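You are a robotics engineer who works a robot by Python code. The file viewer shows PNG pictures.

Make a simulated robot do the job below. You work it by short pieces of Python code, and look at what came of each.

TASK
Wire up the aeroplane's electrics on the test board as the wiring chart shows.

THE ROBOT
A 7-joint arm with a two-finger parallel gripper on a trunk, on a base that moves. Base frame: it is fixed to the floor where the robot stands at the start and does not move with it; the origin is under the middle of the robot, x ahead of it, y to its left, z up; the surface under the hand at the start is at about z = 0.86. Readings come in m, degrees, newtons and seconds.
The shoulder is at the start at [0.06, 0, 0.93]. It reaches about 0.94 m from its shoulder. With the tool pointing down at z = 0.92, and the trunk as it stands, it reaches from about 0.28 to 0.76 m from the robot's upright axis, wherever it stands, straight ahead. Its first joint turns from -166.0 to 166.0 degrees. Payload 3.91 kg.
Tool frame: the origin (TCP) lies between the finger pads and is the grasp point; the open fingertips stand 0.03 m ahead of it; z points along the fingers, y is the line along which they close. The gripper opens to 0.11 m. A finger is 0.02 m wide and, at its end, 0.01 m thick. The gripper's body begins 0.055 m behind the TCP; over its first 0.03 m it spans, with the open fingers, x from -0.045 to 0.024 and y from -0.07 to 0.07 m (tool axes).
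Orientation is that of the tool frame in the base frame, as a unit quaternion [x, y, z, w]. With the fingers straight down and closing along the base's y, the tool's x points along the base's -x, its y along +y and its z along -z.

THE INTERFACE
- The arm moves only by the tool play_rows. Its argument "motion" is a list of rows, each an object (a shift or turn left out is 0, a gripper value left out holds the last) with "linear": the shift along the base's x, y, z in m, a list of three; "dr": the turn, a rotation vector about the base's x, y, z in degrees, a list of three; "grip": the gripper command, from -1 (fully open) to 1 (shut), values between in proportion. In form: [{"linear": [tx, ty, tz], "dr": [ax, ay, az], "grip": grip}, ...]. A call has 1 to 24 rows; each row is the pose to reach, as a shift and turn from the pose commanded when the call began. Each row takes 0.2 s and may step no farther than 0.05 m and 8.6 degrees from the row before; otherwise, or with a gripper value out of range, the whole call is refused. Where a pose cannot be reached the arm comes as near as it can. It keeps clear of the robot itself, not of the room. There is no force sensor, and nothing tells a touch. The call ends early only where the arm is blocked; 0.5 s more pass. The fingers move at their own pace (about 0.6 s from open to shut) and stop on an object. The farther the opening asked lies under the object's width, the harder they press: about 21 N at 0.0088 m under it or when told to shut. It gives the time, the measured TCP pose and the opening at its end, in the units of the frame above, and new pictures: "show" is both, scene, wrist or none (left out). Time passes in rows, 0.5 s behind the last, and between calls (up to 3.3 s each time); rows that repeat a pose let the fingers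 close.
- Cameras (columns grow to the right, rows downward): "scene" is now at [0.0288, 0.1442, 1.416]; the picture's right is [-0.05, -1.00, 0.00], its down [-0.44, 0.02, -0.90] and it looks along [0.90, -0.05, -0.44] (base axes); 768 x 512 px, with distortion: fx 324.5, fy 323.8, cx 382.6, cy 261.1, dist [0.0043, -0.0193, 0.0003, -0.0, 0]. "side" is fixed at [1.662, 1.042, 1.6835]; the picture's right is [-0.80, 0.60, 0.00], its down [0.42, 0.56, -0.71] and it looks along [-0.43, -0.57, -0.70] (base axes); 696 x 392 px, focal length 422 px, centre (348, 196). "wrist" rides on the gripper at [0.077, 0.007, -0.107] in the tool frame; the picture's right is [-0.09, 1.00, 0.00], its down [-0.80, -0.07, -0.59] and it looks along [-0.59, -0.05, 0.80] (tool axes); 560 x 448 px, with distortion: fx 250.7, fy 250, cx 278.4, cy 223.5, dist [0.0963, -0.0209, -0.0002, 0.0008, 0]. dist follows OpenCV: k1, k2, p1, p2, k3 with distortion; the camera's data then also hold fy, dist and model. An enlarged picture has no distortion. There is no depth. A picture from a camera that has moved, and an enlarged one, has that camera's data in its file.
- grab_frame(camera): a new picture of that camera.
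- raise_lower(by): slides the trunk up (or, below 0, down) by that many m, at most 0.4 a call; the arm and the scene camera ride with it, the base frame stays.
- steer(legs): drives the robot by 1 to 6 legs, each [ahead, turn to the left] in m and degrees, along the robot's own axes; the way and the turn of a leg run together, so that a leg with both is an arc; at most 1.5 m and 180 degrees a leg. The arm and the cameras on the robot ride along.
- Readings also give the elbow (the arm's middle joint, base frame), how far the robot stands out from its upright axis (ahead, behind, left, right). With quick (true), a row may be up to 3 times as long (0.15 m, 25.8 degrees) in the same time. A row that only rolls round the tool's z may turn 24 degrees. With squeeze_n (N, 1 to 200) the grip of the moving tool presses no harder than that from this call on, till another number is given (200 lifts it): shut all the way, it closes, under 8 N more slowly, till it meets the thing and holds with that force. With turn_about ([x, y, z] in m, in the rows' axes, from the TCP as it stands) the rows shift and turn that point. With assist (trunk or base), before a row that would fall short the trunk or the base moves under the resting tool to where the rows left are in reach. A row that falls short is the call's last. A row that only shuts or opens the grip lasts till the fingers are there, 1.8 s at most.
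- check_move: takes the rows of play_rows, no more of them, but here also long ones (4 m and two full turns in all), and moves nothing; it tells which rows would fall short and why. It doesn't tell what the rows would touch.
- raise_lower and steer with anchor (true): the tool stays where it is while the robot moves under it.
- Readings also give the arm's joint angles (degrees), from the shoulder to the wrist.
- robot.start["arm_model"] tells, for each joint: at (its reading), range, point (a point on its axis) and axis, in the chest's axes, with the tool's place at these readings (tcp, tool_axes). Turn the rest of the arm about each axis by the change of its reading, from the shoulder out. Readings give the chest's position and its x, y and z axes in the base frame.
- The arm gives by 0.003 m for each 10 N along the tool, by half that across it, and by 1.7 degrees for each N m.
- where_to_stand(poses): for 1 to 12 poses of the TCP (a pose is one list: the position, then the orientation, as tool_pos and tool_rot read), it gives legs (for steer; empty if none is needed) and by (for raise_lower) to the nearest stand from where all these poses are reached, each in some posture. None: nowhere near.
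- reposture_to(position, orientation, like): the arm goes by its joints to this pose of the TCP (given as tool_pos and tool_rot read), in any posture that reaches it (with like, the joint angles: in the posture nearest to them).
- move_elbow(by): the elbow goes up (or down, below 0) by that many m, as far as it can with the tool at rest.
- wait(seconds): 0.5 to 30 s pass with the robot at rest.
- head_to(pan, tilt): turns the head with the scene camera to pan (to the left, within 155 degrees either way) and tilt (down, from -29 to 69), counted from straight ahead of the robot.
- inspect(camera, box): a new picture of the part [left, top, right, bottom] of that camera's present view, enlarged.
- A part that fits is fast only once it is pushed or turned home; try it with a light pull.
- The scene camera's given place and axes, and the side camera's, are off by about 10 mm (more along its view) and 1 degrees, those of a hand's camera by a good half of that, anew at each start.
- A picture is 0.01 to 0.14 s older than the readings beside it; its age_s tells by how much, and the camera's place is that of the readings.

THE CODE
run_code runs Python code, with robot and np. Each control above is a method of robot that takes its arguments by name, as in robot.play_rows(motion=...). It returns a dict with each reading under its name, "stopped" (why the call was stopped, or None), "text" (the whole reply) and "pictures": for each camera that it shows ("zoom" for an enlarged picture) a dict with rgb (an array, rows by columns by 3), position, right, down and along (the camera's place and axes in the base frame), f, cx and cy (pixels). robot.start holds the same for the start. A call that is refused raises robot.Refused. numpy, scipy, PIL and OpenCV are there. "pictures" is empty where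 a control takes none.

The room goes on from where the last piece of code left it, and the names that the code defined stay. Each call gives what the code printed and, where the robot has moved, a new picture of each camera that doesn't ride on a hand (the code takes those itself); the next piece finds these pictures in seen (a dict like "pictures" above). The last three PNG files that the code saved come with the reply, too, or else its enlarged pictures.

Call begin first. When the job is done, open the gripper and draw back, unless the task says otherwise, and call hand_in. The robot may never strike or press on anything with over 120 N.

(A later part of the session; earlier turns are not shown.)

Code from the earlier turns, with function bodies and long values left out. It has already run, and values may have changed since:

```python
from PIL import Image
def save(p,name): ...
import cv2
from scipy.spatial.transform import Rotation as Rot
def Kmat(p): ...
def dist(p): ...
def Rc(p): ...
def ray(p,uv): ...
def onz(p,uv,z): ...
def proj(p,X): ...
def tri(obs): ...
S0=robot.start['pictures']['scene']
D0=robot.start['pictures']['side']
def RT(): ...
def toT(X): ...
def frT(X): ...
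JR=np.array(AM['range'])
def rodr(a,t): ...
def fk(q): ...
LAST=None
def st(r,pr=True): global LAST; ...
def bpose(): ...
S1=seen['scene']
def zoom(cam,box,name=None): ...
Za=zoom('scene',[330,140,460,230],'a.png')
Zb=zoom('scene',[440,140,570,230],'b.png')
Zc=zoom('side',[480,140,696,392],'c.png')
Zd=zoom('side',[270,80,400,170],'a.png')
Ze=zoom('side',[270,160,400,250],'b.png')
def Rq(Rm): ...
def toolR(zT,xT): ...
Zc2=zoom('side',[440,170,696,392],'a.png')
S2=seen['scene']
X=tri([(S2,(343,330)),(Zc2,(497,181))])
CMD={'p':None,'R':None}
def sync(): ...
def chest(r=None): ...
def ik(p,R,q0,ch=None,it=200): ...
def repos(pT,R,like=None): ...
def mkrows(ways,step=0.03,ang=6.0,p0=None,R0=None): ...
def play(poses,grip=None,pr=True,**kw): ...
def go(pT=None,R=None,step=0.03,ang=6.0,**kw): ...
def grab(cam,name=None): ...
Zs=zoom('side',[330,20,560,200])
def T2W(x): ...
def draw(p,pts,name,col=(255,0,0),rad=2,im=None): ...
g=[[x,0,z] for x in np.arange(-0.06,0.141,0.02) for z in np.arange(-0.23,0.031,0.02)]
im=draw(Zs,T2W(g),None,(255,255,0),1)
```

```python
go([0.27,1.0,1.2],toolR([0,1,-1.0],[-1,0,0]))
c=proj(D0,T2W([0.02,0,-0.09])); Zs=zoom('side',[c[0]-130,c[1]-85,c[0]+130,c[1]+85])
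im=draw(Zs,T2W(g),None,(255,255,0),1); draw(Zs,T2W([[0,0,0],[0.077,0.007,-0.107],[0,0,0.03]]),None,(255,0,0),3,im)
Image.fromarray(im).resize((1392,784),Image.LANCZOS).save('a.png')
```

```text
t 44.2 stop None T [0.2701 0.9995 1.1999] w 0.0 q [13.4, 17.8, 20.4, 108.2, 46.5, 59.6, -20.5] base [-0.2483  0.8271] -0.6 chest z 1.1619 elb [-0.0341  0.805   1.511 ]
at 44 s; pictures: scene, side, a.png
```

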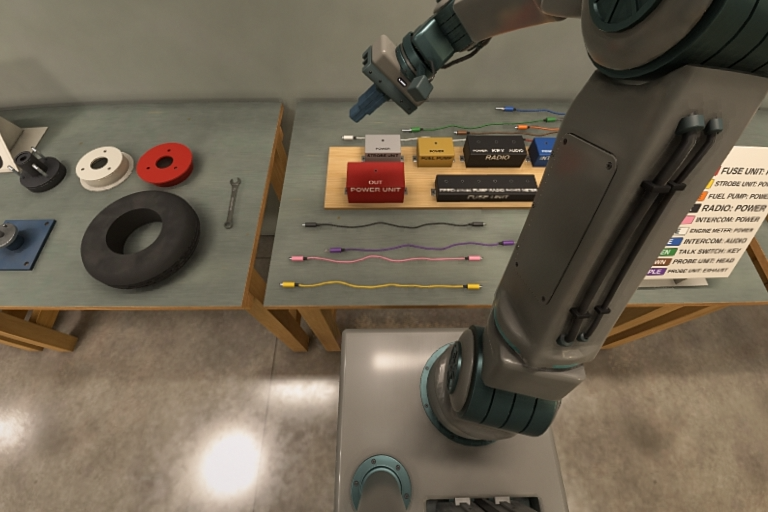

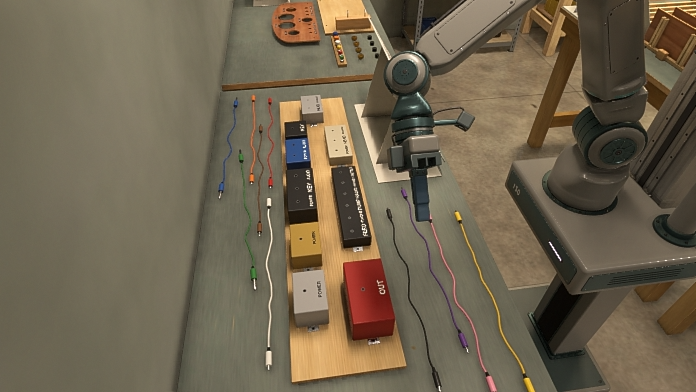

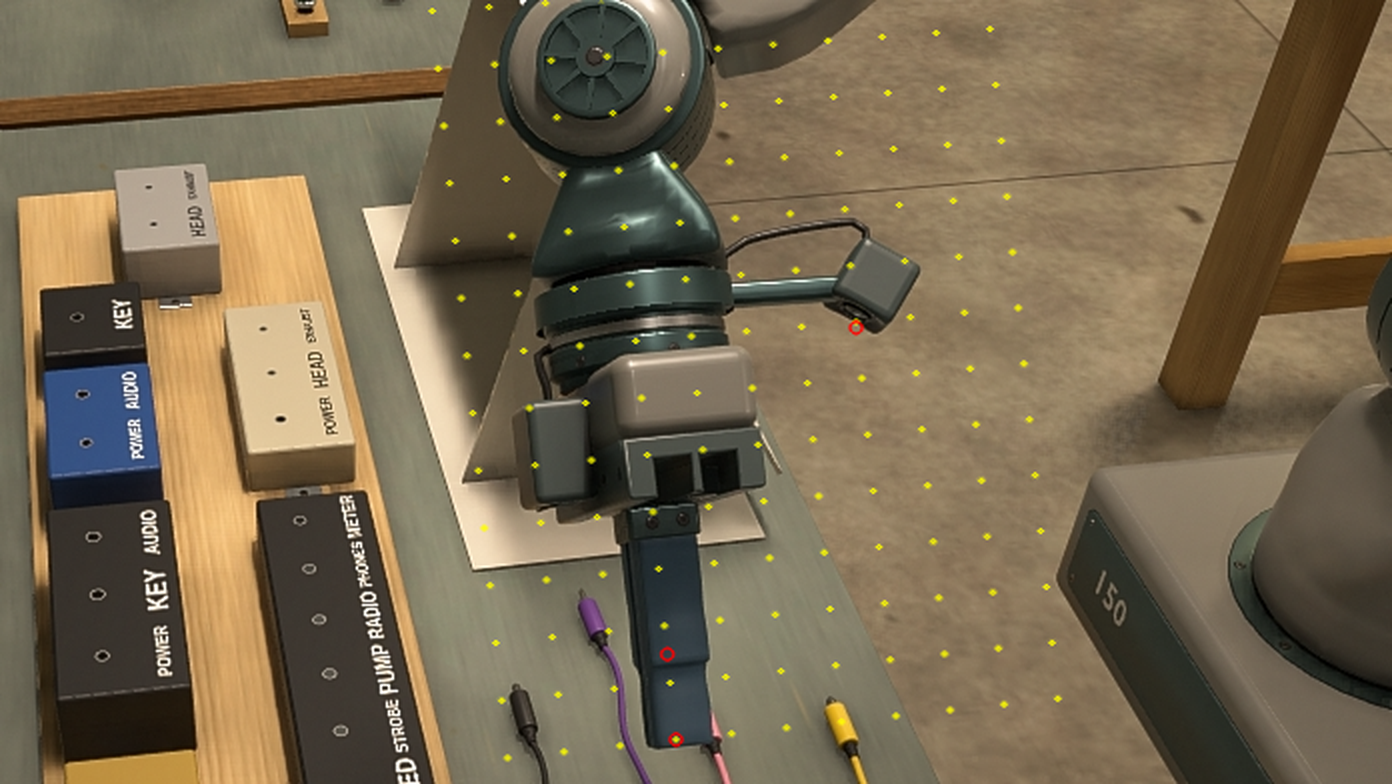

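```python
SK={}
def t2(a,b): return toT(tri([a,b])[0])
SK['OUT']=t2((Za,(279,295)),(Zc,(178,232))); SK['strobe']=t2((Za,(314,174)),(Zc,(87,234))); SK['pump']=t2((Za,(572,188)),(Ze,(199,343)))
SK['fFEED']=t2((Za,(627,351)),(Ze,(422,309)));SK['fSTROBE']=t2((Zb,(84,351)),(Ze,(411,252)));SK['fPUMP']=t2((Zb,(164,351)),(Ze,(401,198)))
SK['fRADIO']=t2((Zb,(244,351)),(Ze,(391,147)));SK['fPHONES']=t2((Zb,(324,351)),(Ze,(382,99)));SK['fMETER']=t2((Zb,(404,350)),(Ze,(373,53)))
SK['rPOWER']=t2((Zb,(155,182)),(Ze,(186,181)));SK['rKEY']=t2((Zb,(240,182)),(Ze,(182,123)));SK['rAUDIO']=toT(onz(Ze,(177,69),SK['rKEY'][2]))
SK['iPOWER']=t2((Zb,(486,189)),(Zd,(171,328)));SK['iAUDIO']=t2((Zb,(571,188)),(Zd,(167,283)))
SK['ePOWER']=t2((Zb,(586,350)),(Zd,(355,306)));SK['eHEAD']=toT(onz(Zd,(346,262),SK['ePOWER'][2]));SK['eEXH']=toT(onz(Zd,(338,221),SK['ePOWER'][2]))
SK['tKEY']=toT(onz(Zd,(162,210),0.93));SK['pHEAD']=toT(onz(Zd,(234,122),0.93));SK['pEXH']=toT(onz(Zd,(230,87),0.93))
for k,v in SK.items(): print(k,v)
def zat(cam,ref,X,mag=6,name=None):
    h,w=ref['rgb'].shape[:2]; c=proj(ref,X); bw,bh=w/mag/2,h/mag/2
    cx=min(max(c[0],bw),w-bw); cy=min(max(c[1],bh),h-bh)
    return zoom(cam,[cx-bw,cy-bh,cx+bw,cy+bh],name)
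def rectify(p,cT,half=0.012,res=0.0001):
    n=int(round(half/res)); a=np.arange(-n,n+1)*res
    U,V=np.meshgrid(-a,-a,indexing='ij')   # rows: -u, cols: -v  (as the robot sees it)
    P=frT(np.c_[cT[0]+U.ravel(),cT[1]+V.ravel(),np.full(U.size,cT[2])])
    c=(P-np.array(p['position']))@Rc(p); x=c[:,0]/c[:,2];y=c[:,1]/c[:,2]; d=dist(p); r2=x*x+y*y
    k=1+d[0]*r2+d[1]*r2*r2+d[4]*r2**3; xd=x*k+2*d[2]*x*y+d[3]*(r2+2*x*x); yd=y*k+d[2]*(r2+2*y*y)+2*d[3]*x*y; K=Kmat(p)
    mx=(K[0,0]*xd+K[0,2]).reshape(U.shape).astype(np.float32);my=(K[1,1]*yd+K[1,2]).reshape(U.shape).astype(np.float32)
    return cv2.remap(p['rgb'],mx,my,cv2.INTER_LINEAR)
go([0.36,0.8,1.12],toolR([0,0,-1],[-1,0,0]),grip=-1)
W=grab('wrist','a.png')
ims=[]
for k in ['OUT','pump','fFEED','fSTROBE','fPUMP','fRADIO','fPHONES','fMETER','rPOWER','ePOWER']:
    z=zat('wrist',W,frT(SK[k])); ims.append(rectify(z,SK[k]))
Image.fromarray(np.vstack([np.hstack(ims[:5]),np.hstack(ims[5:])])).save('b.png')
print({a:b for a,b in z.items() if a!='rgb'})
```

```text
OUT [0.3568 0.9946 0.9574]
strobe [0.4734 0.9766 0.9521]
pump [0.4733 0.8287 0.9407]
fFEED [0.3516 0.807  0.9216]
fSTROBE [0.3516 0.7632 0.9213]
fPUMP [0.3512 0.7198 0.9211]
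fRADIO [0.3511 0.6762 0.9208]
fPHONES [0.3508 0.6328 0.9206]
fMETER [0.3508 0.5895 0.9208]
rPOWER [0.4733 0.7099 0.9441]
rKEY [0.4729 0.6609 0.944 ]
rAUDIO [0.4716 0.6215 0.944 ]
iPOWER [0.4726 0.5174 0.938 ]
iAUDIO [0.4729 0.4684 0.9378]
ePOWER [0.3501 0.4908 0.9205]
eHEAD [0.3495 0.4524 0.9205]
eEXH [0.3494 0.4047 0.9205]
tKEY [0.4706 0.3876 0.93  ]
pHEAD [0.4125 0.2841 0.93  ]
pEXH [0.4119 0.2359 0.93  ]
t 46.3 stop None T [0.3604 0.7991 1.1208] w 0.1095 q [3.8, 30.3, 1.4, 90.4, -0.5, 59.5, -2.7] base [-0.2483  0.8271] -0.6 chest z 1.1619 elb [0.0402 0.8111 1.4701]
{'position': array([1.1979, 0.5513, 1.2273]), 'right': array([0.555 , 0.8318, 0.0056]), 'down': array([ 0.6681, -0.4497,  0.5927]), 'along': array([ 0.4956, -0.3253, -0.8053]), 'f': 1554.8, 'cx': 1622.9, 'cy': 773.0, 'age_s': 0.027}
at 46 s; pictures: scene, side, a.png, b.png
```

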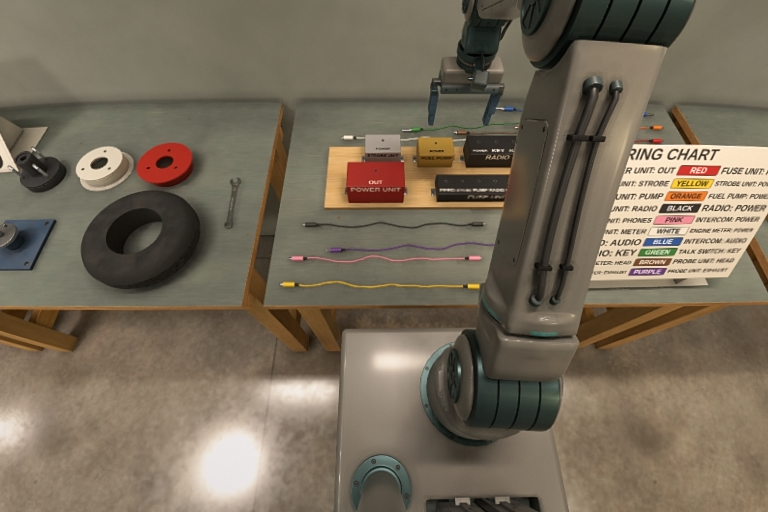

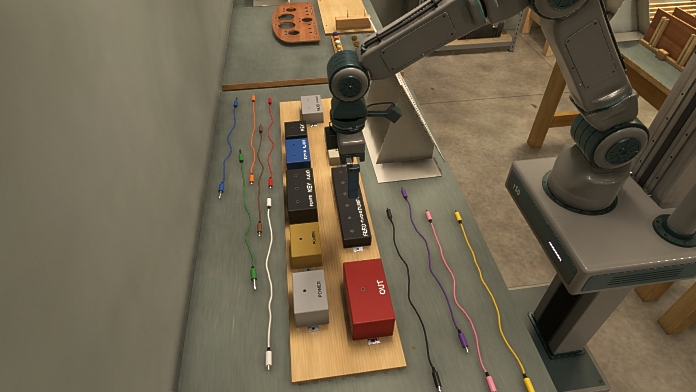

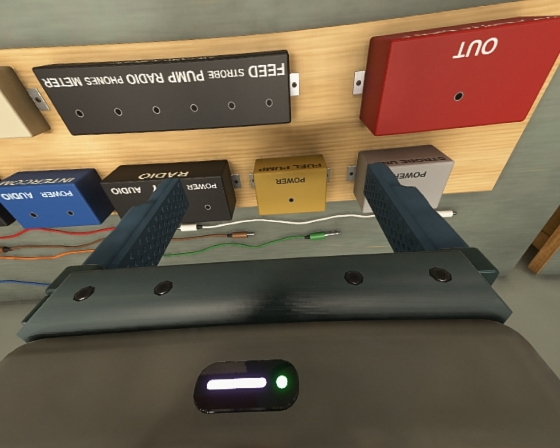

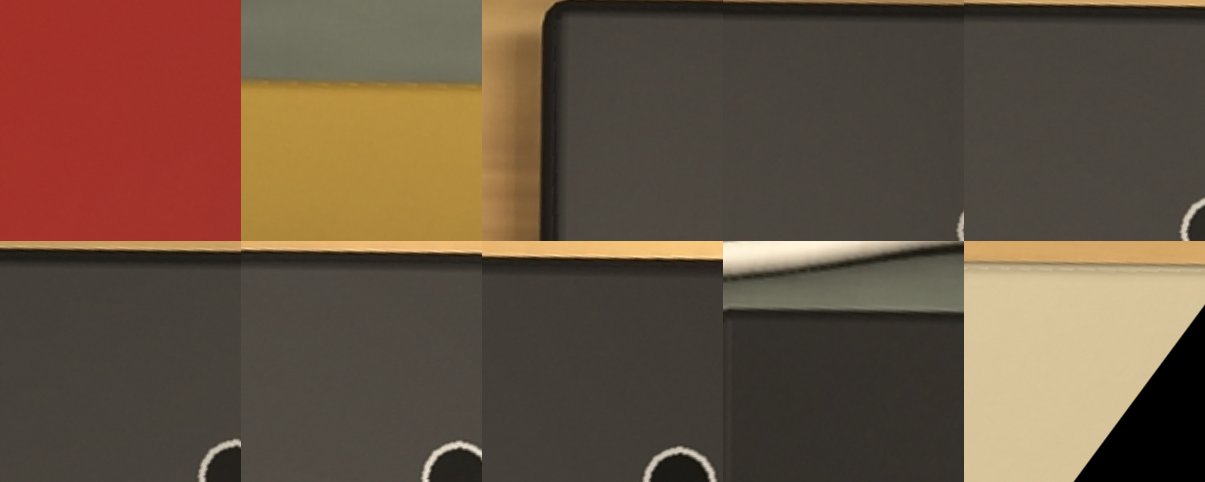

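```python
from scipy import ndimage as ndi, optimize as opt
def findring(p,cT,search=0.022,show=False):
    res=0.0002; half=search+0.007
    im=rectify(p,cT,half,res).astype(np.float32); gr=cv2.GaussianBlur(im.mean(2),(0,0),1.0)
    gx=cv2.Sobel(gr,cv2.CV_32F,1,0)/8;gy=cv2.Sobel(gr,cv2.CV_32F,0,1)/8;m=np.hypot(gx,gy)+3.0;gx/=m;gy/=m
    Y,X=np.mgrid[-27:28,-27:28];rr=np.hypot(X,Y)+1e-6;sc=0
    for r in np.arange(7,24,1.0):
        w=np.exp(-0.5*((rr-r)/0.8)**2);w/=w.sum()
        A=cv2.filter2D(gx,-1,(w*X/rr).astype(np.float32))+cv2.filter2D(gy,-1,(w*Y/rr).astype(np.float32)); sc=sc+A**4
    n=(gr.shape[0]-1)//2;Y,X=np.mgrid[-n:n+1,-n:n+1];sc[np.hypot(X,Y)>search/res]=0
    i,j=np.unravel_index(sc.argmax(),sc.shape);c=np.array([cT[0]-(i-n)*res,cT[1]-(j-n)*res,cT[2]])
    f=rectify(p,c,0.008,0.0001);g=cv2.GaussianBlur(f.astype(np.float32).mean(2),(0,0),1.0)
    th=np.linspace(0,2*np.pi,48,endpoint=False)[:,None];rs=np.arange(12,50,1.0)[None,:]
    def samp(x):
        rr=rs*(1+x[2]*np.cos(2*th)+x[3]*np.sin(2*th)); return ndi.map_coordinates(g,[80+x[0]+rr*np.sin(th),80+x[1]+rr*np.cos(th)],order=1)
    def resd(x):
        s=samp(x);s=s-s[:,-4:].mean(1,keepdims=True)*0;return (s-np.median(s,0)).ravel()
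    o=opt.least_squares(resd,np.zeros(4),x_scale=[1,1,0.03,0.03],loss='soft_l1',f_scale=8,diff_step=None)
    s=samp(o.x);q=np.std(resd(o.x))/(np.std(np.median(s,0))+1e-6)
    c=c-np.array([o.x[0],o.x[1],0])*0.0001
    return dict(c=c,uv=proj(p,frT(c)),score=float(sc.max()),q=float(q),prof=np.median(s,0),im=rectify(p,c,0.008,0.0001))
def visible(W,X,m=25):
    c=(X-W['position'])@Rc(W)
    if c[2]<0.03 or np.hypot(c[0],c[1])/c[2]>1.25: return False
    u=proj(W,X); return m<u[0]<560-m and m<u[1]<245-(u[0]-280)*0.03
OBS=[]
def survey(keys=None,search=0.022,est=None):
    W=grab('wrist');out=[];vw=dict(cmd=(CMD['p'].copy(),CMD['R'].copy()),pos=np.array(W['position']),R=Rc(W),tp=np.array(LAST['tool_pos']),tr=LAST['tool_rot'],q=LAST['joint angles'],base=tuple(np.round(LAST['robot x, y, heading'],3)),pts={},W=W)
    for k in keys or SK:
        X=frT(SK[k])
        if not visible(W,X): continue
        z=zat('wrist',W,X,mag=5); d=findring(z,SK[k],search)
        if d['score']>0.15 and d['q']<0.6:
            vw['pts'][k]=np.array([(d['uv'][0]-z['cx'])/z['f'],(d['uv'][1]-z['cy'])/z['f']]); out.append((k,d))
    OBS.append(vw); return out
out=survey()
for k,d in out: print(k,d['c']-SK[k],round(d['score'],2),round(d['q'],2))
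Image.fromarray(np.hstack([d['im'] for k,d in out])).save('a.png')
```

```text
fFEED [-0.0107 -0.0173  0.    ] 2.39 0.11
fSTROBE [-0.0111 -0.0151  0.    ] 2.57 0.11
fPUMP [-0.0113 -0.0134  0.    ] 2.65 0.1
fRADIO [-0.0117 -0.0115  0.    ] 2.87 0.1
fPHONES [-0.0118 -0.0098  0.    ] 2.99 0.1
fMETER [-0.0124 -0.0077  0.    ] 2.85 0.1
iPOWER [-0.0199 -0.0024  0.    ] 2.75 0.09
iAUDIO [-0.0207  0.0003  0.    ] 2.61 0.1
at 46 s; pictures: a.png
```

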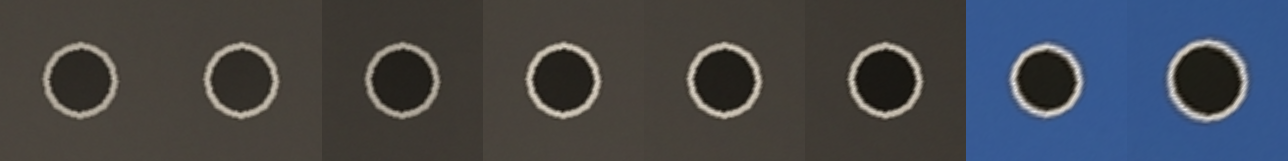

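```python
for n,o in dict(TL=[(S0,(275,187)),(S1,(559,152)),(S2,(598,146))],BL=[(S0,(255,285)),(S1,(538,277))],BLb=[(S0,(255,285)),(D0,(443,159))]).items():
    X=tri(o);print(n,toT(X[0]),X[1])
o,d=ray(S0,(407,203)); 
for z in [1.16,1.18,1.2]: print('TR',toT(onz(S0,(407,203),z)))
for z in [0.89,0.9,0.91]: print('BR',toT(onz(S0,(384,321),z)))
```

```text
TL [0.1942 0.5977 1.1883] [0.003, 0.0032, 0.0013]
BL [0.0499 0.5908 0.9272] [0.0059, 0.0059]
BLb [0.0532 0.5905 0.9229] [0.0068, 0.0068]
TR [0.2884 0.2085 1.16  ]
TR [0.2232 0.1831 1.18  ]
TR [0.158  0.1577 1.2   ]
BR [0.0927 0.1866 0.89  ]
BR [0.0806 0.1808 0.9   ]
BR [0.0684 0.175  0.91  ]
at 46 s; pictures: none, as the robot has not moved
```

```python
CHP=np.array([(0.045,0.86),(0.045,0.925),(0.19,1.192),(0.202,1.19),(0.25,0.86)]); CHV=(0.17,0.60)
def d_chart(P):
    q=P[:,[0,2]];d=np.full(len(P),9.);ins=np.ones(len(P),bool)
    for i in range(len(CHP)):
        a,b=CHP[i],CHP[(i+1)%len(CHP)];e=b-a;t=np.clip((q-a)@e/(e@e),0,1);d=np.minimum(d,np.linalg.norm(q-a-t[:,None]*e,axis=1))
        ins&=(e[0]*(q[:,1]-a[1])-e[1]*(q[:,0]-a[0]))<0
    d=np.where(ins,0,d);dv=np.maximum(0,np.maximum(CHV[0]-P[:,1],P[:,1]-CHV[1]));return np.hypot(d,dv)
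BOX={}
def d_box(P,b):
    lo=np.array([b[0],b[2],0.8]);hi=np.array([b[1],b[3],b[4]]);q=np.maximum(lo-P,P-hi);return np.linalg.norm(np.maximum(q,0),axis=1)+np.minimum(q.max(1),0)
def boxpts(x,y,z,s=0.012):
    ax=[np.linspace(a,b,max(2,int(np.ceil((b-a)/s))+1)) for a,b in (x,y,z)];G=np.array(np.meshgrid(*ax,indexing='ij')).reshape(3,-1).T
    m=np.zeros(len(G),bool)
    for i,(a,b) in enumerate((x,y,z)): m|=np.isclose(G[:,i],a)|np.isclose(G[:,i],b)
    return G[m]
HAND=np.vstack([boxpts((-0.024,0.024),(-0.064,0.064),(-0.11,-0.055)),boxpts((-0.046,-0.024),(-0.025,0.025),(-0.115,-0.07)),boxpts((0.07,0.10),(-0.015,0.03),(-0.138,-0.105)),boxpts((0.03,0.07),(0,0.012),(-0.128,-0.118)),boxpts((-0.036,0.036),(-0.036,0.036),(-0.17,-0.11))])
def fingers(w): return np.vstack([boxpts((-0.01,0.01),(w/2,w/2+0.01),(0,0.03),0.005),boxpts((-0.012,0.012),(w/2,w/2+0.016),(-0.055,0),0.008),boxpts((-0.01,0.01),(-w/2-0.01,-w/2),(0,0.03),0.005),boxpts((-0.012,0.012),(-w/2-0.016,-w/2),(-0.055,0),0.008)])
def armsph(q,ch=None):
    cp,cR=ch or chest();P,Rm,pts,ax=fk(q);pts=pts@cR.T+cp
    segs=[(pts[1],pts[2],0.07,0.06),(pts[2],pts[3],0.06,0.072),(pts[3],pts[4],0.072,0.055),(pts[4],pts[5],0.055,0.05),(pts[5],pts[6],0.05,0.04)]
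    C=[];r=[]
    for a,b,r0,r1 in segs:
        for t in np.linspace(0,1,7): C.append(a+(b-a)*t);r.append(r0+(r1-r0)*t)
    return toT(np.array(C)),np.array(r),toT(pts)
TABLE=0.86
def clear(p,R,q=None,w=0.03,ch=None):
    H=toT(p+HAND@R.T);F=toT(p+fingers(w)@R.T);o={}
    o['h_chart']=min(d_chart(H).min(),d_chart(F).min());o['h_wall']=0.76-H[:,0].max();o['h_tab']=H[:,2].min()-TABLE;o['f_tab']=F[:,2].min()-TABLE
    if BOX: o['h_box']=min(d_box(H,b).min() for b in BOX.values());o['f_box']=min(d_box(F,b).min() for b in BOX.values())
    if q is not None:
        C,r,_=armsph(q,ch);o['a_chart']=(d_chart(C)-r).min();o['a_wall']=(0.76-C[:,0]-r).min()
        if BOX: o['a_box']=min((d_box(C,b)-r).min() for b in BOX.values())
    return o
def check(poses,w=0.03,q=None,ch=None,pr=True):
    q=np.array(LAST['joint angles'] if q is None else q,float);m={};ok=True;jm=999
    for p,R in poses:
        q,o=ik(p,R,q,ch);ok&=o;jm=min(jm,(q-JR[:,0]).min(),(JR[:,1]-q).min())
        for k,v in clear(p,R,q,w,ch).items(): m[k]=min(m.get(k,9),v)
    if pr: print('  check ik',ok,'jm',round(jm),'q',np.round(q),{k:round(float(v),3) for k,v in m.items()})
    return ok,m,q
def sgo(pT=None,R=None,w=None,step=0.03,ang=6.0,lim=0.03,pr=True,**kw):
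    p=CMD['p'] if pT is None else frT(pT); R=CMD['R'] if R is None else R
    ps=mkrows([(p,R)],step,ang);ok,m,q=check(ps,LAST['width'] if w is None else w,pr=False)
    bad=(not ok) or min(m['h_chart'],m['a_chart'],m['a_wall'],m['h_wall'])<lim or m['h_tab']<0.008 or m.get('h_box',1)<0.004 or m.get('a_box',1)<0.02
    if bad: print('REFUSED',ok,np.round(q),{k:round(float(v),3) for k,v in m.items()}); raise RuntimeError('unsafe')
    return play(ps,pr=pr,**kw)
def yawR(yaw,tilt=0):
    # tool down, camera side toward -u, pitched by tilt (camera side up), then turned by yaw about the vertical
    return Rot.from_euler('z',yaw,degrees=True).as_matrix()@RT()@Rot.from_euler('y',tilt,degrees=True).as_matrix()@RT().T@toolR([0,0,-1],[-1,0,0])
for pT,yaw,tilt in [([0.42,0.80,1.08],0,-0),([0.42,0.92,1.10],0,0),([0.38,0.80,1.10],-50,0),([0.38,0.74,1.10],-90,0),([0.38,0.86,1.08],-90,-25),([0.38,0.80,1.10],-90,20),([0.36,0.8,1.12],0,-20),([0.40,0.85,1.10],50,0),([0.40,0.92,1.12],90,0)]:
    sgo(pT,yawR(yaw,tilt),pr=False);out=survey(search=0.028);print(pT,yaw,tilt,[k for k,d in out])
save(OBS[-1]['W'],'a.png')
```

```text
[0.42, 0.8, 1.08] 0 0 ['pump', 'fFEED', 'fSTROBE', 'fPUMP', 'fRADIO', 'fPHONES', 'rPOWER', 'rKEY', 'rAUDIO']
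[0.42, 0.92, 1.1] 0 0 ['OUT', 'strobe', 'pump', 'fFEED', 'fSTROBE', 'fPUMP', 'rPOWER', 'rKEY']
[0.38, 0.8, 1.1] -50 0 ['pump', 'fFEED', 'fSTROBE', 'fPUMP', 'fRADIO', 'rPOWER']
[0.38, 0.74, 1.1] -90 0 ['fFEED', 'fSTROBE', 'fPUMP', 'fRADIO', 'fPHONES', 'fMETER', 'rPOWER', 'rKEY', 'rAUDIO']
[0.38, 0.86, 1.08] -90 -25 ['pump', 'fFEED', 'fSTROBE', 'fPUMP', 'fRADIO', 'fPHONES', 'fMETER', 'rPOWER', 'rKEY', 'rAUDIO', 'iPOWER', 'ePOWER']
[0.38, 0.8, 1.1] -90 20 ['pump', 'fFEED', 'fSTROBE', 'fPUMP']
[0.36, 0.8, 1.12] 0 -20 ['fFEED', 'fSTROBE', 'fPUMP', 'fRADIO', 'fPHONES', 'fMETER', 'rPOWER', 'rKEY', 'rAUDIO', 'iPOWER']
[0.4, 0.85, 1.1] 50 0 ['pump', 'rPOWER']
[0.4, 0.92, 1.12] 90 0 []
at 64 s; pictures: scene, side, a.png
```

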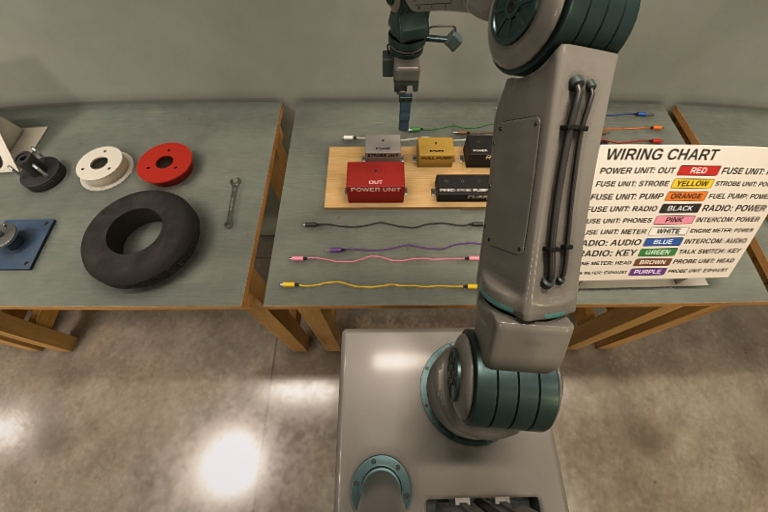

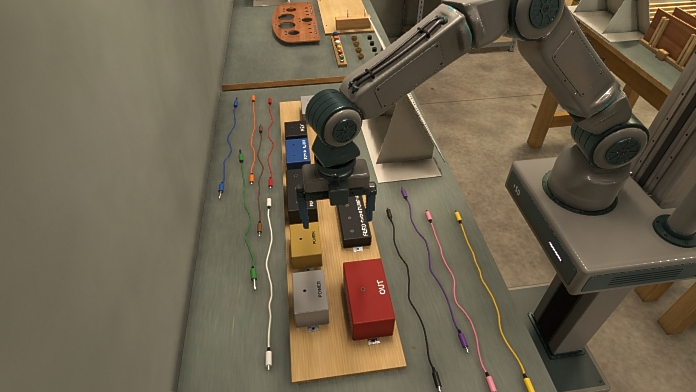

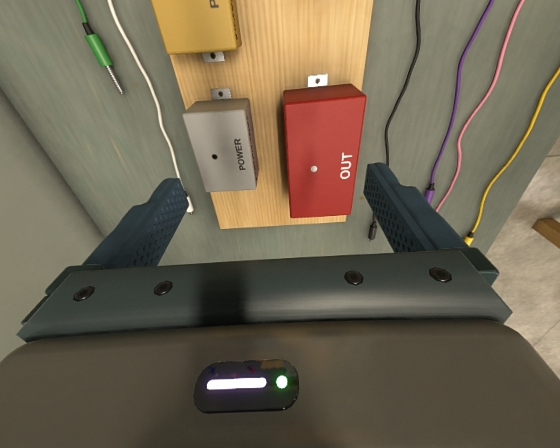

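```python
for o in OBS:
    p,R=o['cmd'];Rm=Rot.from_quat(o['tr']).as_matrix()
    print((o['pos']-p)@R,(o['pos']-o['tp'])@Rm,np.degrees(Rot.from_matrix(R.T@o['R']).as_rotvec()),'meas-cmd',(o['tp']-p)*1000,np.degrees(Rot.from_matrix(Rm@R.T).as_rotvec()))
HE0=(np.mean([(o['pos']-o['cmd'][0])@o['cmd'][1] for o in OBS],0),Rot.from_matrix([o['cmd'][1].T@o['R'] for o in OBS]).mean().as_matrix())
def campose(o,x,mode):
    dR=Rot.from_rotvec(x[3:6]).as_matrix()
    if mode=='cmd': p,R=o['cmd']; return p+R@(HE0[0]+x[:3]),R@dR@HE0[1]
    if mode=='tool': p,R=o['tp'],Rot.from_quat(o['tr']).as_matrix(); return p+R@(HE0[0]+x[:3]),R@dR@HE0[1]
    R=o['R']@HE0[1].T; return o['pos']+R@x[:3],R@dR@HE0[1]
def ba(obs,mode):
    keys=sorted({k for o in obs for k in o['pts'] if sum(k in oo['pts'] for oo in obs)>=2})
    def res(x):
        r=[]
        for o in obs:
            c,R=campose(o,x,mode)
            for k,n in o['pts'].items():
                if k in keys:
                    i=keys.index(k);X=(frT(x[6+3*i:9+3*i])-c)@R;r+=list((X[:2]/X[2]-n)*X[2]*1000)
        return np.array(r)
    x0=np.r_[np.zeros(6),np.concatenate([SK[k] for k in keys])];s=opt.least_squares(res,x0,loss='soft_l1',f_scale=0.5,x_scale=0.001)
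    r=res(s.x);print(mode,'rms mm',np.sqrt(np.mean(r**2)),'med',np.median(np.abs(r)),'max',np.abs(r).max(),'dt',s.x[:3]*1000,'dr',np.degrees(s.x[3:6]))
    return s.x,keys,r
for mode in ['cmd','tool','cam']:
    x,keys,r=ba(OBS,mode)
for i,k in enumerate(keys): print(k,x[6+3*i:9+3*i])
```

```text
[ 0.0775  0.0035 -0.1073] [ 0.0779  0.0053 -0.1065] [-27.8012 -29.7817  91.4906] meas-cmd [-0.0733 -1.014   0.8   ] [ 0.3045 -0.1965  0.1994]
[ 0.078   0.0047 -0.106 ] [ 0.0772  0.0054 -0.1061] [-27.7777 -29.7145  91.479 ] meas-cmd [-0.7517  0.5912 -0.2   ] [ 0.333  -0.0855  0.1994]
[ 0.0775  0.005  -0.1061] [ 0.0768  0.0062 -0.107 ] [-27.6845 -29.8473  91.4072] meas-cmd [-0.6622 -0.1656 -0.9   ] [ 0.1935 -0.168   0.1994]
[ 0.0767  0.0045 -0.1053] [ 0.0768  0.0064 -0.1057] [-27.9916 -29.9947  91.6294] meas-cmd [-1.2995 -0.3789 -0.4   ] [ 0.0316 -0.3224 -0.0045]
[ 0.0767  0.0077 -0.1061] [ 0.0772  0.0064 -0.1063] [-27.2308 -30.2919  91.6258] meas-cmd [ 0.7057 -0.8005 -0.3   ] [ 0.0987  0.0583 -0.1178]
[ 0.077   0.0052 -0.1069] [ 0.0752  0.0061 -0.1059] [-27.9106 -30.1955  91.73  ] meas-cmd [-0.1047  2.1427  0.5   ] [-0.2494 -0.0754 -0.1978]
[ 0.0767  0.0043 -0.1068] [ 0.0773  0.0056 -0.107 ] [-27.8961 -29.746   91.5121] meas-cmd [-0.4995  0.0211 -0.5   ] [-0.0921 -0.4021  0.0388]
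[ 0.0783  0.0056 -0.1051] [ 0.0771  0.0049 -0.1051] [-27.7642 -30.1283  91.632 ] meas-cmd [-0.4733  1.286  -0.3   ] [ 0.1091 -0.1194  0.0209]
[ 0.0771  0.0058 -0.1061] [ 0.0765  0.0064 -0.1068] [-27.8989 -30.0334  91.4539] meas-cmd [-0.5133  0.0408 -0.7   ] [0.3378 0.0632 0.1167]
[ 0.0776  0.0064 -0.1056] [ 0.0771  0.0071 -0.1069] [-27.7448 -29.9871  91.4639] meas-cmd [-0.4361 -0.5007 -1.4   ] [0.0806 0.314  0.1379]
cmd rms mm 5.876150563631052 med 0.4016087185200964 max 34.47830980967289 dt [-1.6085  5.9483 -1.7623] dr [ 0.5984 -1.138  -0.2822]
tool rms mm 6.012525076618319 med 0.3242550264211643 max 34.54282958544655 dt [-3.0617  5.8573 -0.097 ] dr [ 0.6892 -0.7852 -0.2298]
cam rms mm 6.076504146380227 med 0.4074407506029426 max 35.974989532289044 dt [-2.7473  4.8429 -2.7154] dr [ 0.4571 -0.8864 -0.3081]
fFEED [0.3519 0.7929 0.9116]
fMETER [0.3509 0.5721 0.9086]
fPHONES [0.3514 0.6159 0.9086]
fPUMP [0.3518 0.7041 0.9093]
fRADIO [0.3514 0.6607 0.9104]
fSTROBE [0.3521 0.7478 0.9089]
iPOWER [0.4586 0.5234 0.9507]
pump [0.4763 0.8117 0.9264]
rAUDIO [0.4754 0.5923 0.929 ]
rKEY [0.4758 0.6421 0.9291]
rPOWER [0.4762 0.692  0.9297]
at 64 s; pictures: none, as the robot has not moved
```

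```python
def campose(o,x,mode):
    dR=Rot.from_rotvec(x[3:6]).as_matrix();C=[]
    C.append(o['cmd']);C.append((o['tp'],Rot.from_quat(o['tr']).as_matrix()));R=o['R']@HE0[1].T;C.append((o['pos']-R@HE0[0],R))
    w=dict(cmd=[1,0,0],tool=[0,1,0],cam=[0,0,1],avg=[1,1,1],meas=[0,1,1])[mode];w=np.array(w)/sum(w)
    if ('c',mode) not in o: o[('c',mode)]=(sum(a*c[0] for a,c in zip(w,C)),Rot.from_matrix([c[1] for c in C]).mean(w).as_matrix())
    p,R=o[('c',mode)]
    return p+R@(HE0[0]+x[:3]),R@dR@HE0[1]
x,keys,r=ba(OBS,'avg')
for i,k in enumerate(keys):
    if k!='iPOWER': SK[k]=x[6+3*i:9+3*i]
for k in ['OUT','strobe']: SK[k]=SK[k]+[0.001,-0.016,-0.013]
for k in ['iPOWER','iAUDIO','ePOWER','eHEAD','eEXH','tKEY','pHEAD','pEXH']: SK[k]=SK[k]+[0.002,-0.019,-0.013]
def reassign(obs,x,tol=0.012):
  for o in obs:
    c,R=campose(o,x,'avg');new={}
    for k,n in o['pts'].items():
        e={}
        for kk in SK:
            X=(frT(SK[kk])-c)@R;e[kk]=np.linalg.norm((X[:2]/X[2]-n)*X[2])
        b=min(e,key=e.get)
        if e[b]<tol: new[b]=n
    o['pts']=new
reassign(OBS,x)
for mode in ['cmd','tool','cam','meas','avg']: x,keys,r=ba(OBS,mode)
for i,k in enumerate(keys): print(k,x[6+3*i:9+3*i]); SK[k]=x[6+3*i:9+3*i]
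HEX=x[:6].copy()
```

```text
avg rms mm 6.0218079814044065 med 0.28609151927950316 max 35.315048370556745 dt [-1.9824  5.0297 -1.787 ] dr [ 0.5027 -1.011  -0.3164]
cmd rms mm 0.49282892561765446 med 0.2417148671215213 max 1.4205274036387128 dt [ 0.7078  4.625  -2.2182] dr [ 0.4049 -1.4952 -0.456 ]
tool rms mm 0.5066818667930179 med 0.24659683255501832 max 1.5502489762536398 dt [-1.2158  3.207  -1.1342] dr [ 0.2914 -1.0409 -0.3958]
cam rms mm 0.4073993327939795 med 0.25132263128637966 max 1.2082439081735887 dt [-1.1361  3.9299 -2.9382] dr [ 0.3349 -1.1431 -0.4176]
meas rms mm 0.3062844983127268 med 0.13551465633429569 max 1.0309249736238464 dt [-1.1286  3.3993 -2.1365] dr [ 0.2884 -1.0993 -0.4238]
avg rms mm 0.28529613258337483 med 0.1920258278617851 max 1.0161085929283806 dt [-0.4235  3.7971 -2.1503] dr [ 0.3268 -1.2465 -0.4317]
fFEED [0.3523 0.792  0.908 ]
fMETER [0.3516 0.5724 0.9081]
fPHONES [0.352  0.6157 0.9072]
fPUMP [0.3522 0.7038 0.9071]
fRADIO [0.3521 0.6596 0.9071]
fSTROBE [0.3523 0.748  0.9077]
iAUDIO [0.4761 0.4465 0.9226]
iPOWER [0.4754 0.4983 0.9242]
pump [0.4774 0.8116 0.9231]
rAUDIO [0.4768 0.5914 0.9277]
rKEY [0.4769 0.6414 0.9276]
rPOWER [0.4772 0.6912 0.9276]
at 64 s; pictures: none, as the robot has not moved
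```

```python
def view(p):
    return dict(cmd=(CMD['p'].copy(),CMD['R'].copy()),pos=np.array(p['position']),R=Rc(p),tp=np.array(LAST['tool_pos']),tr=LAST['tool_rot'],q=LAST['joint angles'],base=tuple(np.round(LAST['robot x, y, heading'],3)),pts={})
def fixw(p):
    o=view(p);c,R=campose(o,HEX,'avg');p=dict(p);p['raw']=o;p['position']=c;p['right'],p['down'],p['along']=R.T;p['tool']=o[('c','avg')];return p
def wgrab(name=None): return fixw(grab('wrist',name))
def wzoom(W,X,mag=6,name=None): return fixw(zat('wrist',W,X,mag,name))
def survey(keys=None,search=0.008,keep=True):
    W=wgrab();out=[];vw=W['raw'];vw['W']=W
    for k in keys or SK:
        X=frT(SK[k])
        if not visible(W,X): continue
        z=wzoom(W,X,mag=5); d=findring(z,SK[k],search)
        if d['score']>0.3 and d['q']<0.4:
            vw['pts'][k]=np.array([(d['uv'][0]-z['cx'])/z['f'],(d['uv'][1]-z['cy'])/z['f']]); out.append((k,d))
    if keep: OBS.append(vw)
    return out
for pT,yaw,tilt in [([0.41,0.99,1.08],90,0),([0.41,0.86,1.05],90,0),([0.41,0.90,1.06],90,-25),([0.42,0.9,1.05],45,-15),([0.42,0.96,1.03],0,10),([0.40,0.92,1.04],-45,0),([0.40,0.90,1.04],-90,0),([0.40,0.86,1.06],-90,30),([0.40,0.74,1.03],-90,30),([0.38,0.68,1.03],-90,0),([0.44,0.74,1.02],0,0)]:
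    try: sgo(pT,yawR(yaw,tilt),pr=False)
    except RuntimeError: continue
    out=survey(search=0.012);print(pT,yaw,tilt,[k for k,d in out])
for mode in ['cmd','meas','avg']: x,keys,r=ba(OBS,mode)
for i,k in enumerate(keys): print(k,x[6+3*i:9+3*i]); SK[k]=x[6+3*i:9+3*i]
HEX=x[:6].copy()
save(OBS[-1]['W'],'a.png')
```

```text
[0.41, 0.99, 1.08] 90 0 ['OUT', 'strobe']
[0.41, 0.86, 1.05] 90 0 ['OUT', 'strobe', 'pump', 'fFEED']
[0.41, 0.9, 1.06] 90 -25 ['OUT', 'strobe']
[0.42, 0.9, 1.05] 45 -15 ['OUT', 'strobe', 'pump']
[0.42, 0.96, 1.03] 0 10 ['OUT', 'strobe', 'fFEED']
[0.4, 0.92, 1.04] -45 0 ['OUT']
[0.4, 0.9, 1.04] -90 0 ['strobe', 'pump', 'fFEED']
[0.4, 0.86, 1.06] -90 30 ['OUT', 'strobe', 'pump']
[0.4, 0.74, 1.03] -90 30 ['pump', 'fFEED', 'fPUMP']
[0.38, 0.68, 1.03] -90 0 ['fPUMP', 'fRADIO', 'fPHONES', 'fMETER', 'rPOWER']
[0.44, 0.74, 1.02] 0 0 ['pump', 'rPOWER', 'rAUDIO']
cmd rms mm 0.5670494137230906 med 0.35193131054147175 max 1.777310334459055 dt [ 0.0376  5.2717 -1.3327] dr [ 0.4992 -1.3946 -0.2668]
meas rms mm 0.3057701824831985 med 0.1689739787243036 max 1.0363125452821256 dt [-1.8656  3.3506 -2.3152] dr [ 0.2755 -0.9789 -0.2739]
avg rms mm 0.3030240987794134 med 0.18651361282952927 max 0.7819166573816496 dt [-1.2728  3.9587 -1.976 ] dr [ 0.3416 -1.1056 -0.2742]
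OUT [0.3581 0.9819 0.9427]
fFEED [0.3522 0.7922 0.9084]
fMETER [0.351  0.5724 0.9077]
fPHONES [0.3514 0.6161 0.9075]
fPUMP [0.3518 0.7042 0.9077]
fRADIO [0.3517 0.66   0.9074]
fSTROBE [0.3521 0.7481 0.9077]
iAUDIO [0.4753 0.4457 0.9216]
iPOWER [0.4745 0.4983 0.9238]
pump [0.4769 0.8114 0.9234]
rAUDIO [0.4761 0.5911 0.9273]
rKEY [0.4763 0.6413 0.9275]
rPOWER [0.4767 0.6912 0.9275]
strobe [0.4778 0.9609 0.9332]
at 84 s; pictures: scene, side, a.png
```

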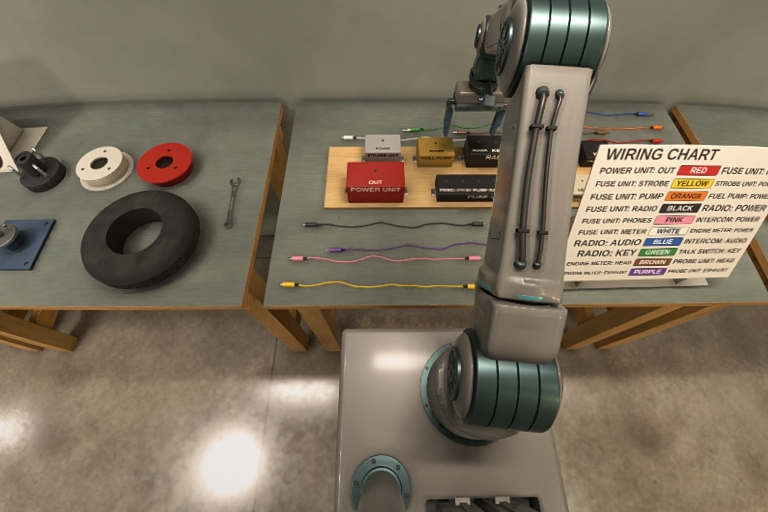

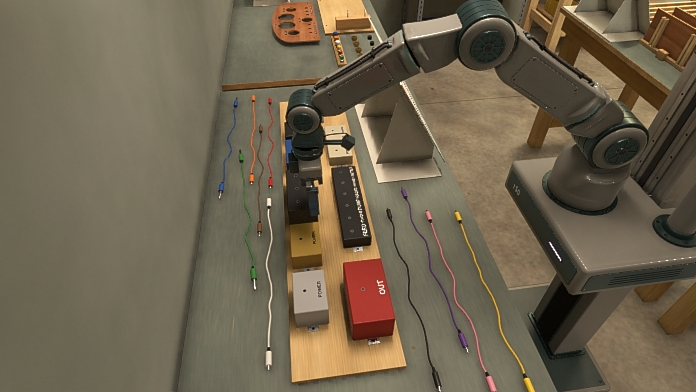

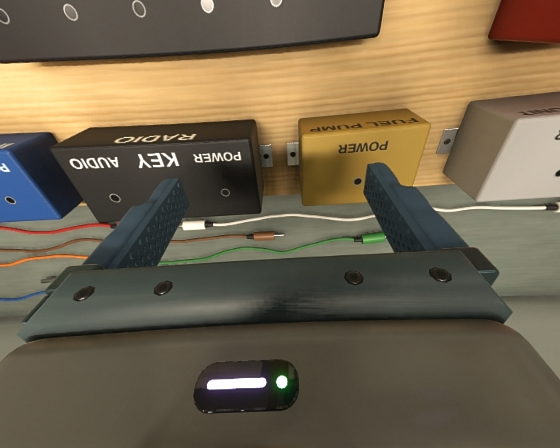

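```python
sgo([0.36,0.85,1.10],yawR(0,0),pr=False)
sgo([0.22,1.02,1.03],yawR(0,10),pr=False)
Wa=wgrab('c.png'); A1=wzoom(Wa,frT([0.17,1.06,0.86]),mag=2.2)
sgo([0.20,1.07,1.0],yawR(80,0),pr=False)
Wb=wgrab(); A2=wzoom(Wb,frT([0.17,1.07,0.86]),mag=2.2)
def ortho(p,u0,u1,v0,v1,z,res=0.0002,grid=0.01,name=None,lab=True):
    us=np.arange(u1,u0,-res);vs=np.arange(v1,v0,-res);U,V=np.meshgrid(us,vs,indexing='ij')
    P=frT(np.c_[U.ravel(),V.ravel(),np.full(U.size,z)])
    c=(P-np.array(p['position']))@Rc(p);zz=np.maximum(c[:,2],1e-3); x=c[:,0]/zz;y=c[:,1]/zz; d=dist(p); r2=x*x+y*y
    k=1+d[0]*r2+d[1]*r2*r2; xd=x*k+2*d[2]*x*y+d[3]*(r2+2*x*x); yd=y*k+d[2]*(r2+2*y*y)+2*d[3]*x*y; K=Kmat(p)
    xd[r2>3.2]=99
    im=cv2.remap(p['rgb'],(K[0,0]*xd+K[0,2]).reshape(U.shape).astype(np.float32),(K[1,1]*yd+K[1,2]).reshape(U.shape).astype(np.float32),cv2.INTER_CUBIC)
    if grid:
        ov=im.copy();every=max(1,int(np.ceil(45*res/grid)))
        for i in range(int(np.ceil(u0/grid)),int(u1/grid)+1):
            y=int(round((u1-i*grid)/res));cv2.line(ov,(0,y),(im.shape[1],y),(0,255,255),1)
        for i in range(int(np.ceil(v0/grid)),int(v1/grid)+1):
            x=int(round((v1-i*grid)/res));cv2.line(ov,(x,0),(x,im.shape[0]),(0,255,255),1)
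        im=cv2.addWeighted(ov,0.2,im,0.8,0)
        for i in range(int(np.ceil(u0/grid)),int(u1/grid)+1):
            if i%every==0: cv2.putText(im,'%d'%round(i*grid*1000),(1,int(round((u1-i*grid)/res))+4),0,0.4,(255,255,255),1,cv2.LINE_AA)
        for i in range(int(np.ceil(v0/grid)),int(v1/grid)+1):
            if i%every==0: cv2.putText(im,'%d'%round(i*grid*1000),(int(round((v1-i*grid)/res))-14,11),0,0.4,(255,255,255),1,cv2.LINE_AA)
    if name: Image.fromarray(im).save(name)
    return im
Image.fromarray(np.hstack([ortho(A1,0.10,0.27,1.02,1.17,0.866,0.00025),ortho(A2,0.10,0.27,1.02,1.17,0.866,0.00025)])).save('a.png')
```

```text
at 90 s; pictures: scene, side, c.png, a.png
```

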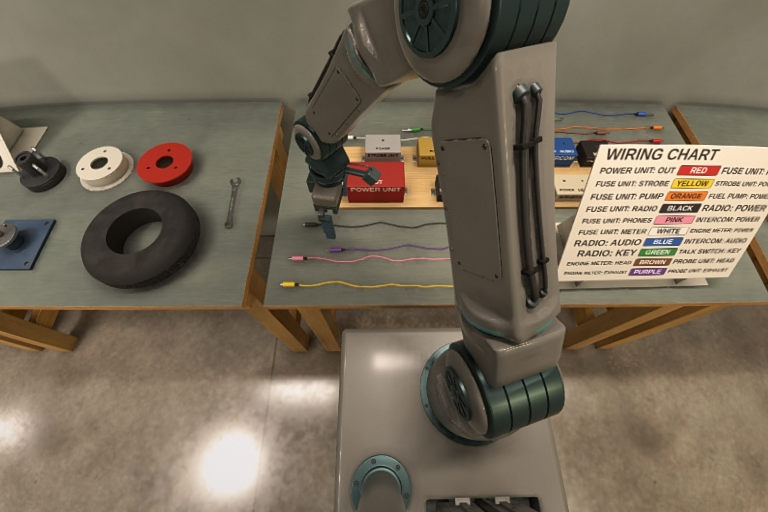

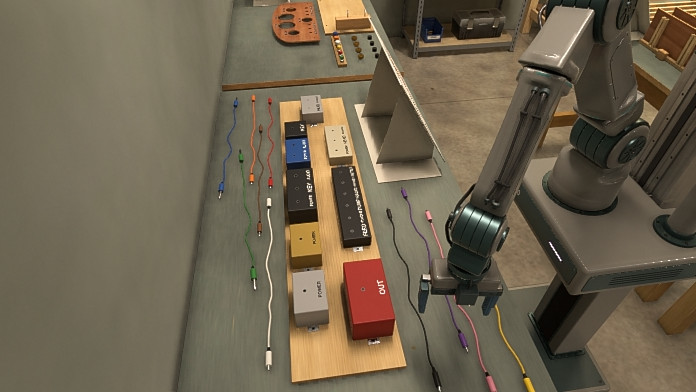

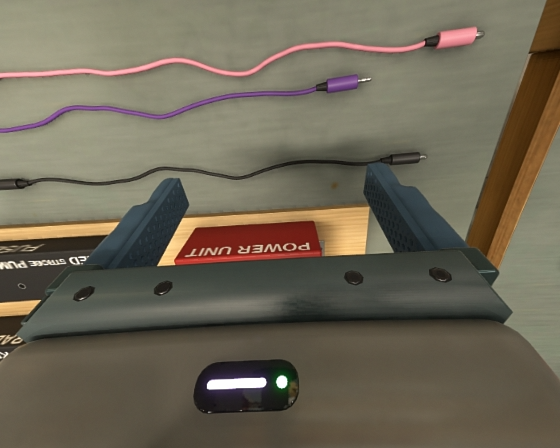

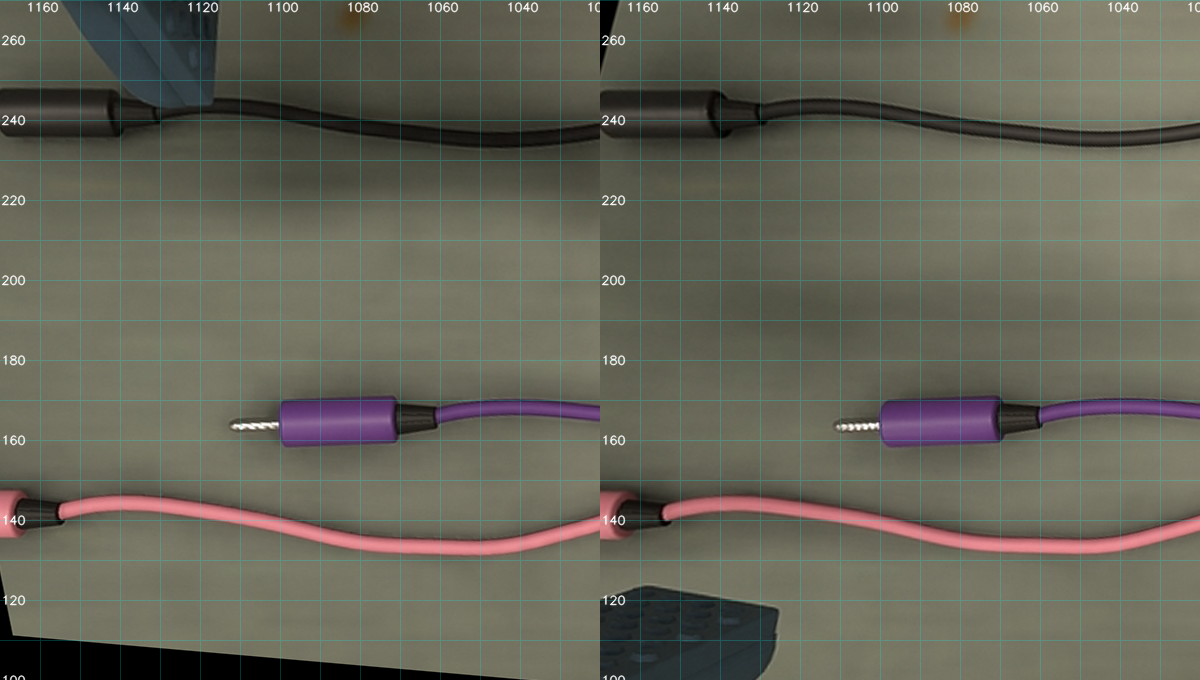

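```python
sgo([0.25,0.95,1.08],yawR(0,0),pr=False)
sgo([0.21,0.72,1.02],yawR(-90,-15),pr=False)
Wa=wgrab(); A1=wzoom(Wa,frT([0.205,0.68,0.866]),mag=3)
print(toT(Wa['position']))
sgo([0.27,0.70,1.0],yawR(-160,-10),pr=False) if False else None
sgo([0.22,0.715,0.97],yawR(-20,-25),pr=False)
Wb=wgrab('c.png'); A2=wzoom(Wb,frT([0.205,0.68,0.866]),mag=2.5)
print(toT(Wb['position']))
Image.fromarray(np.hstack([ortho(A1,0.16,0.26,0.63,0.75,0.866,0.0002),ortho(A2,0.16,0.26,0.63,0.75,0.866,0.0002)])).save('a.png')
```

```text
[0.2195 0.8215 1.1051]
[0.1145 0.7638 1.0357]
at 100 s; pictures: scene, side, c.png, a.png
```

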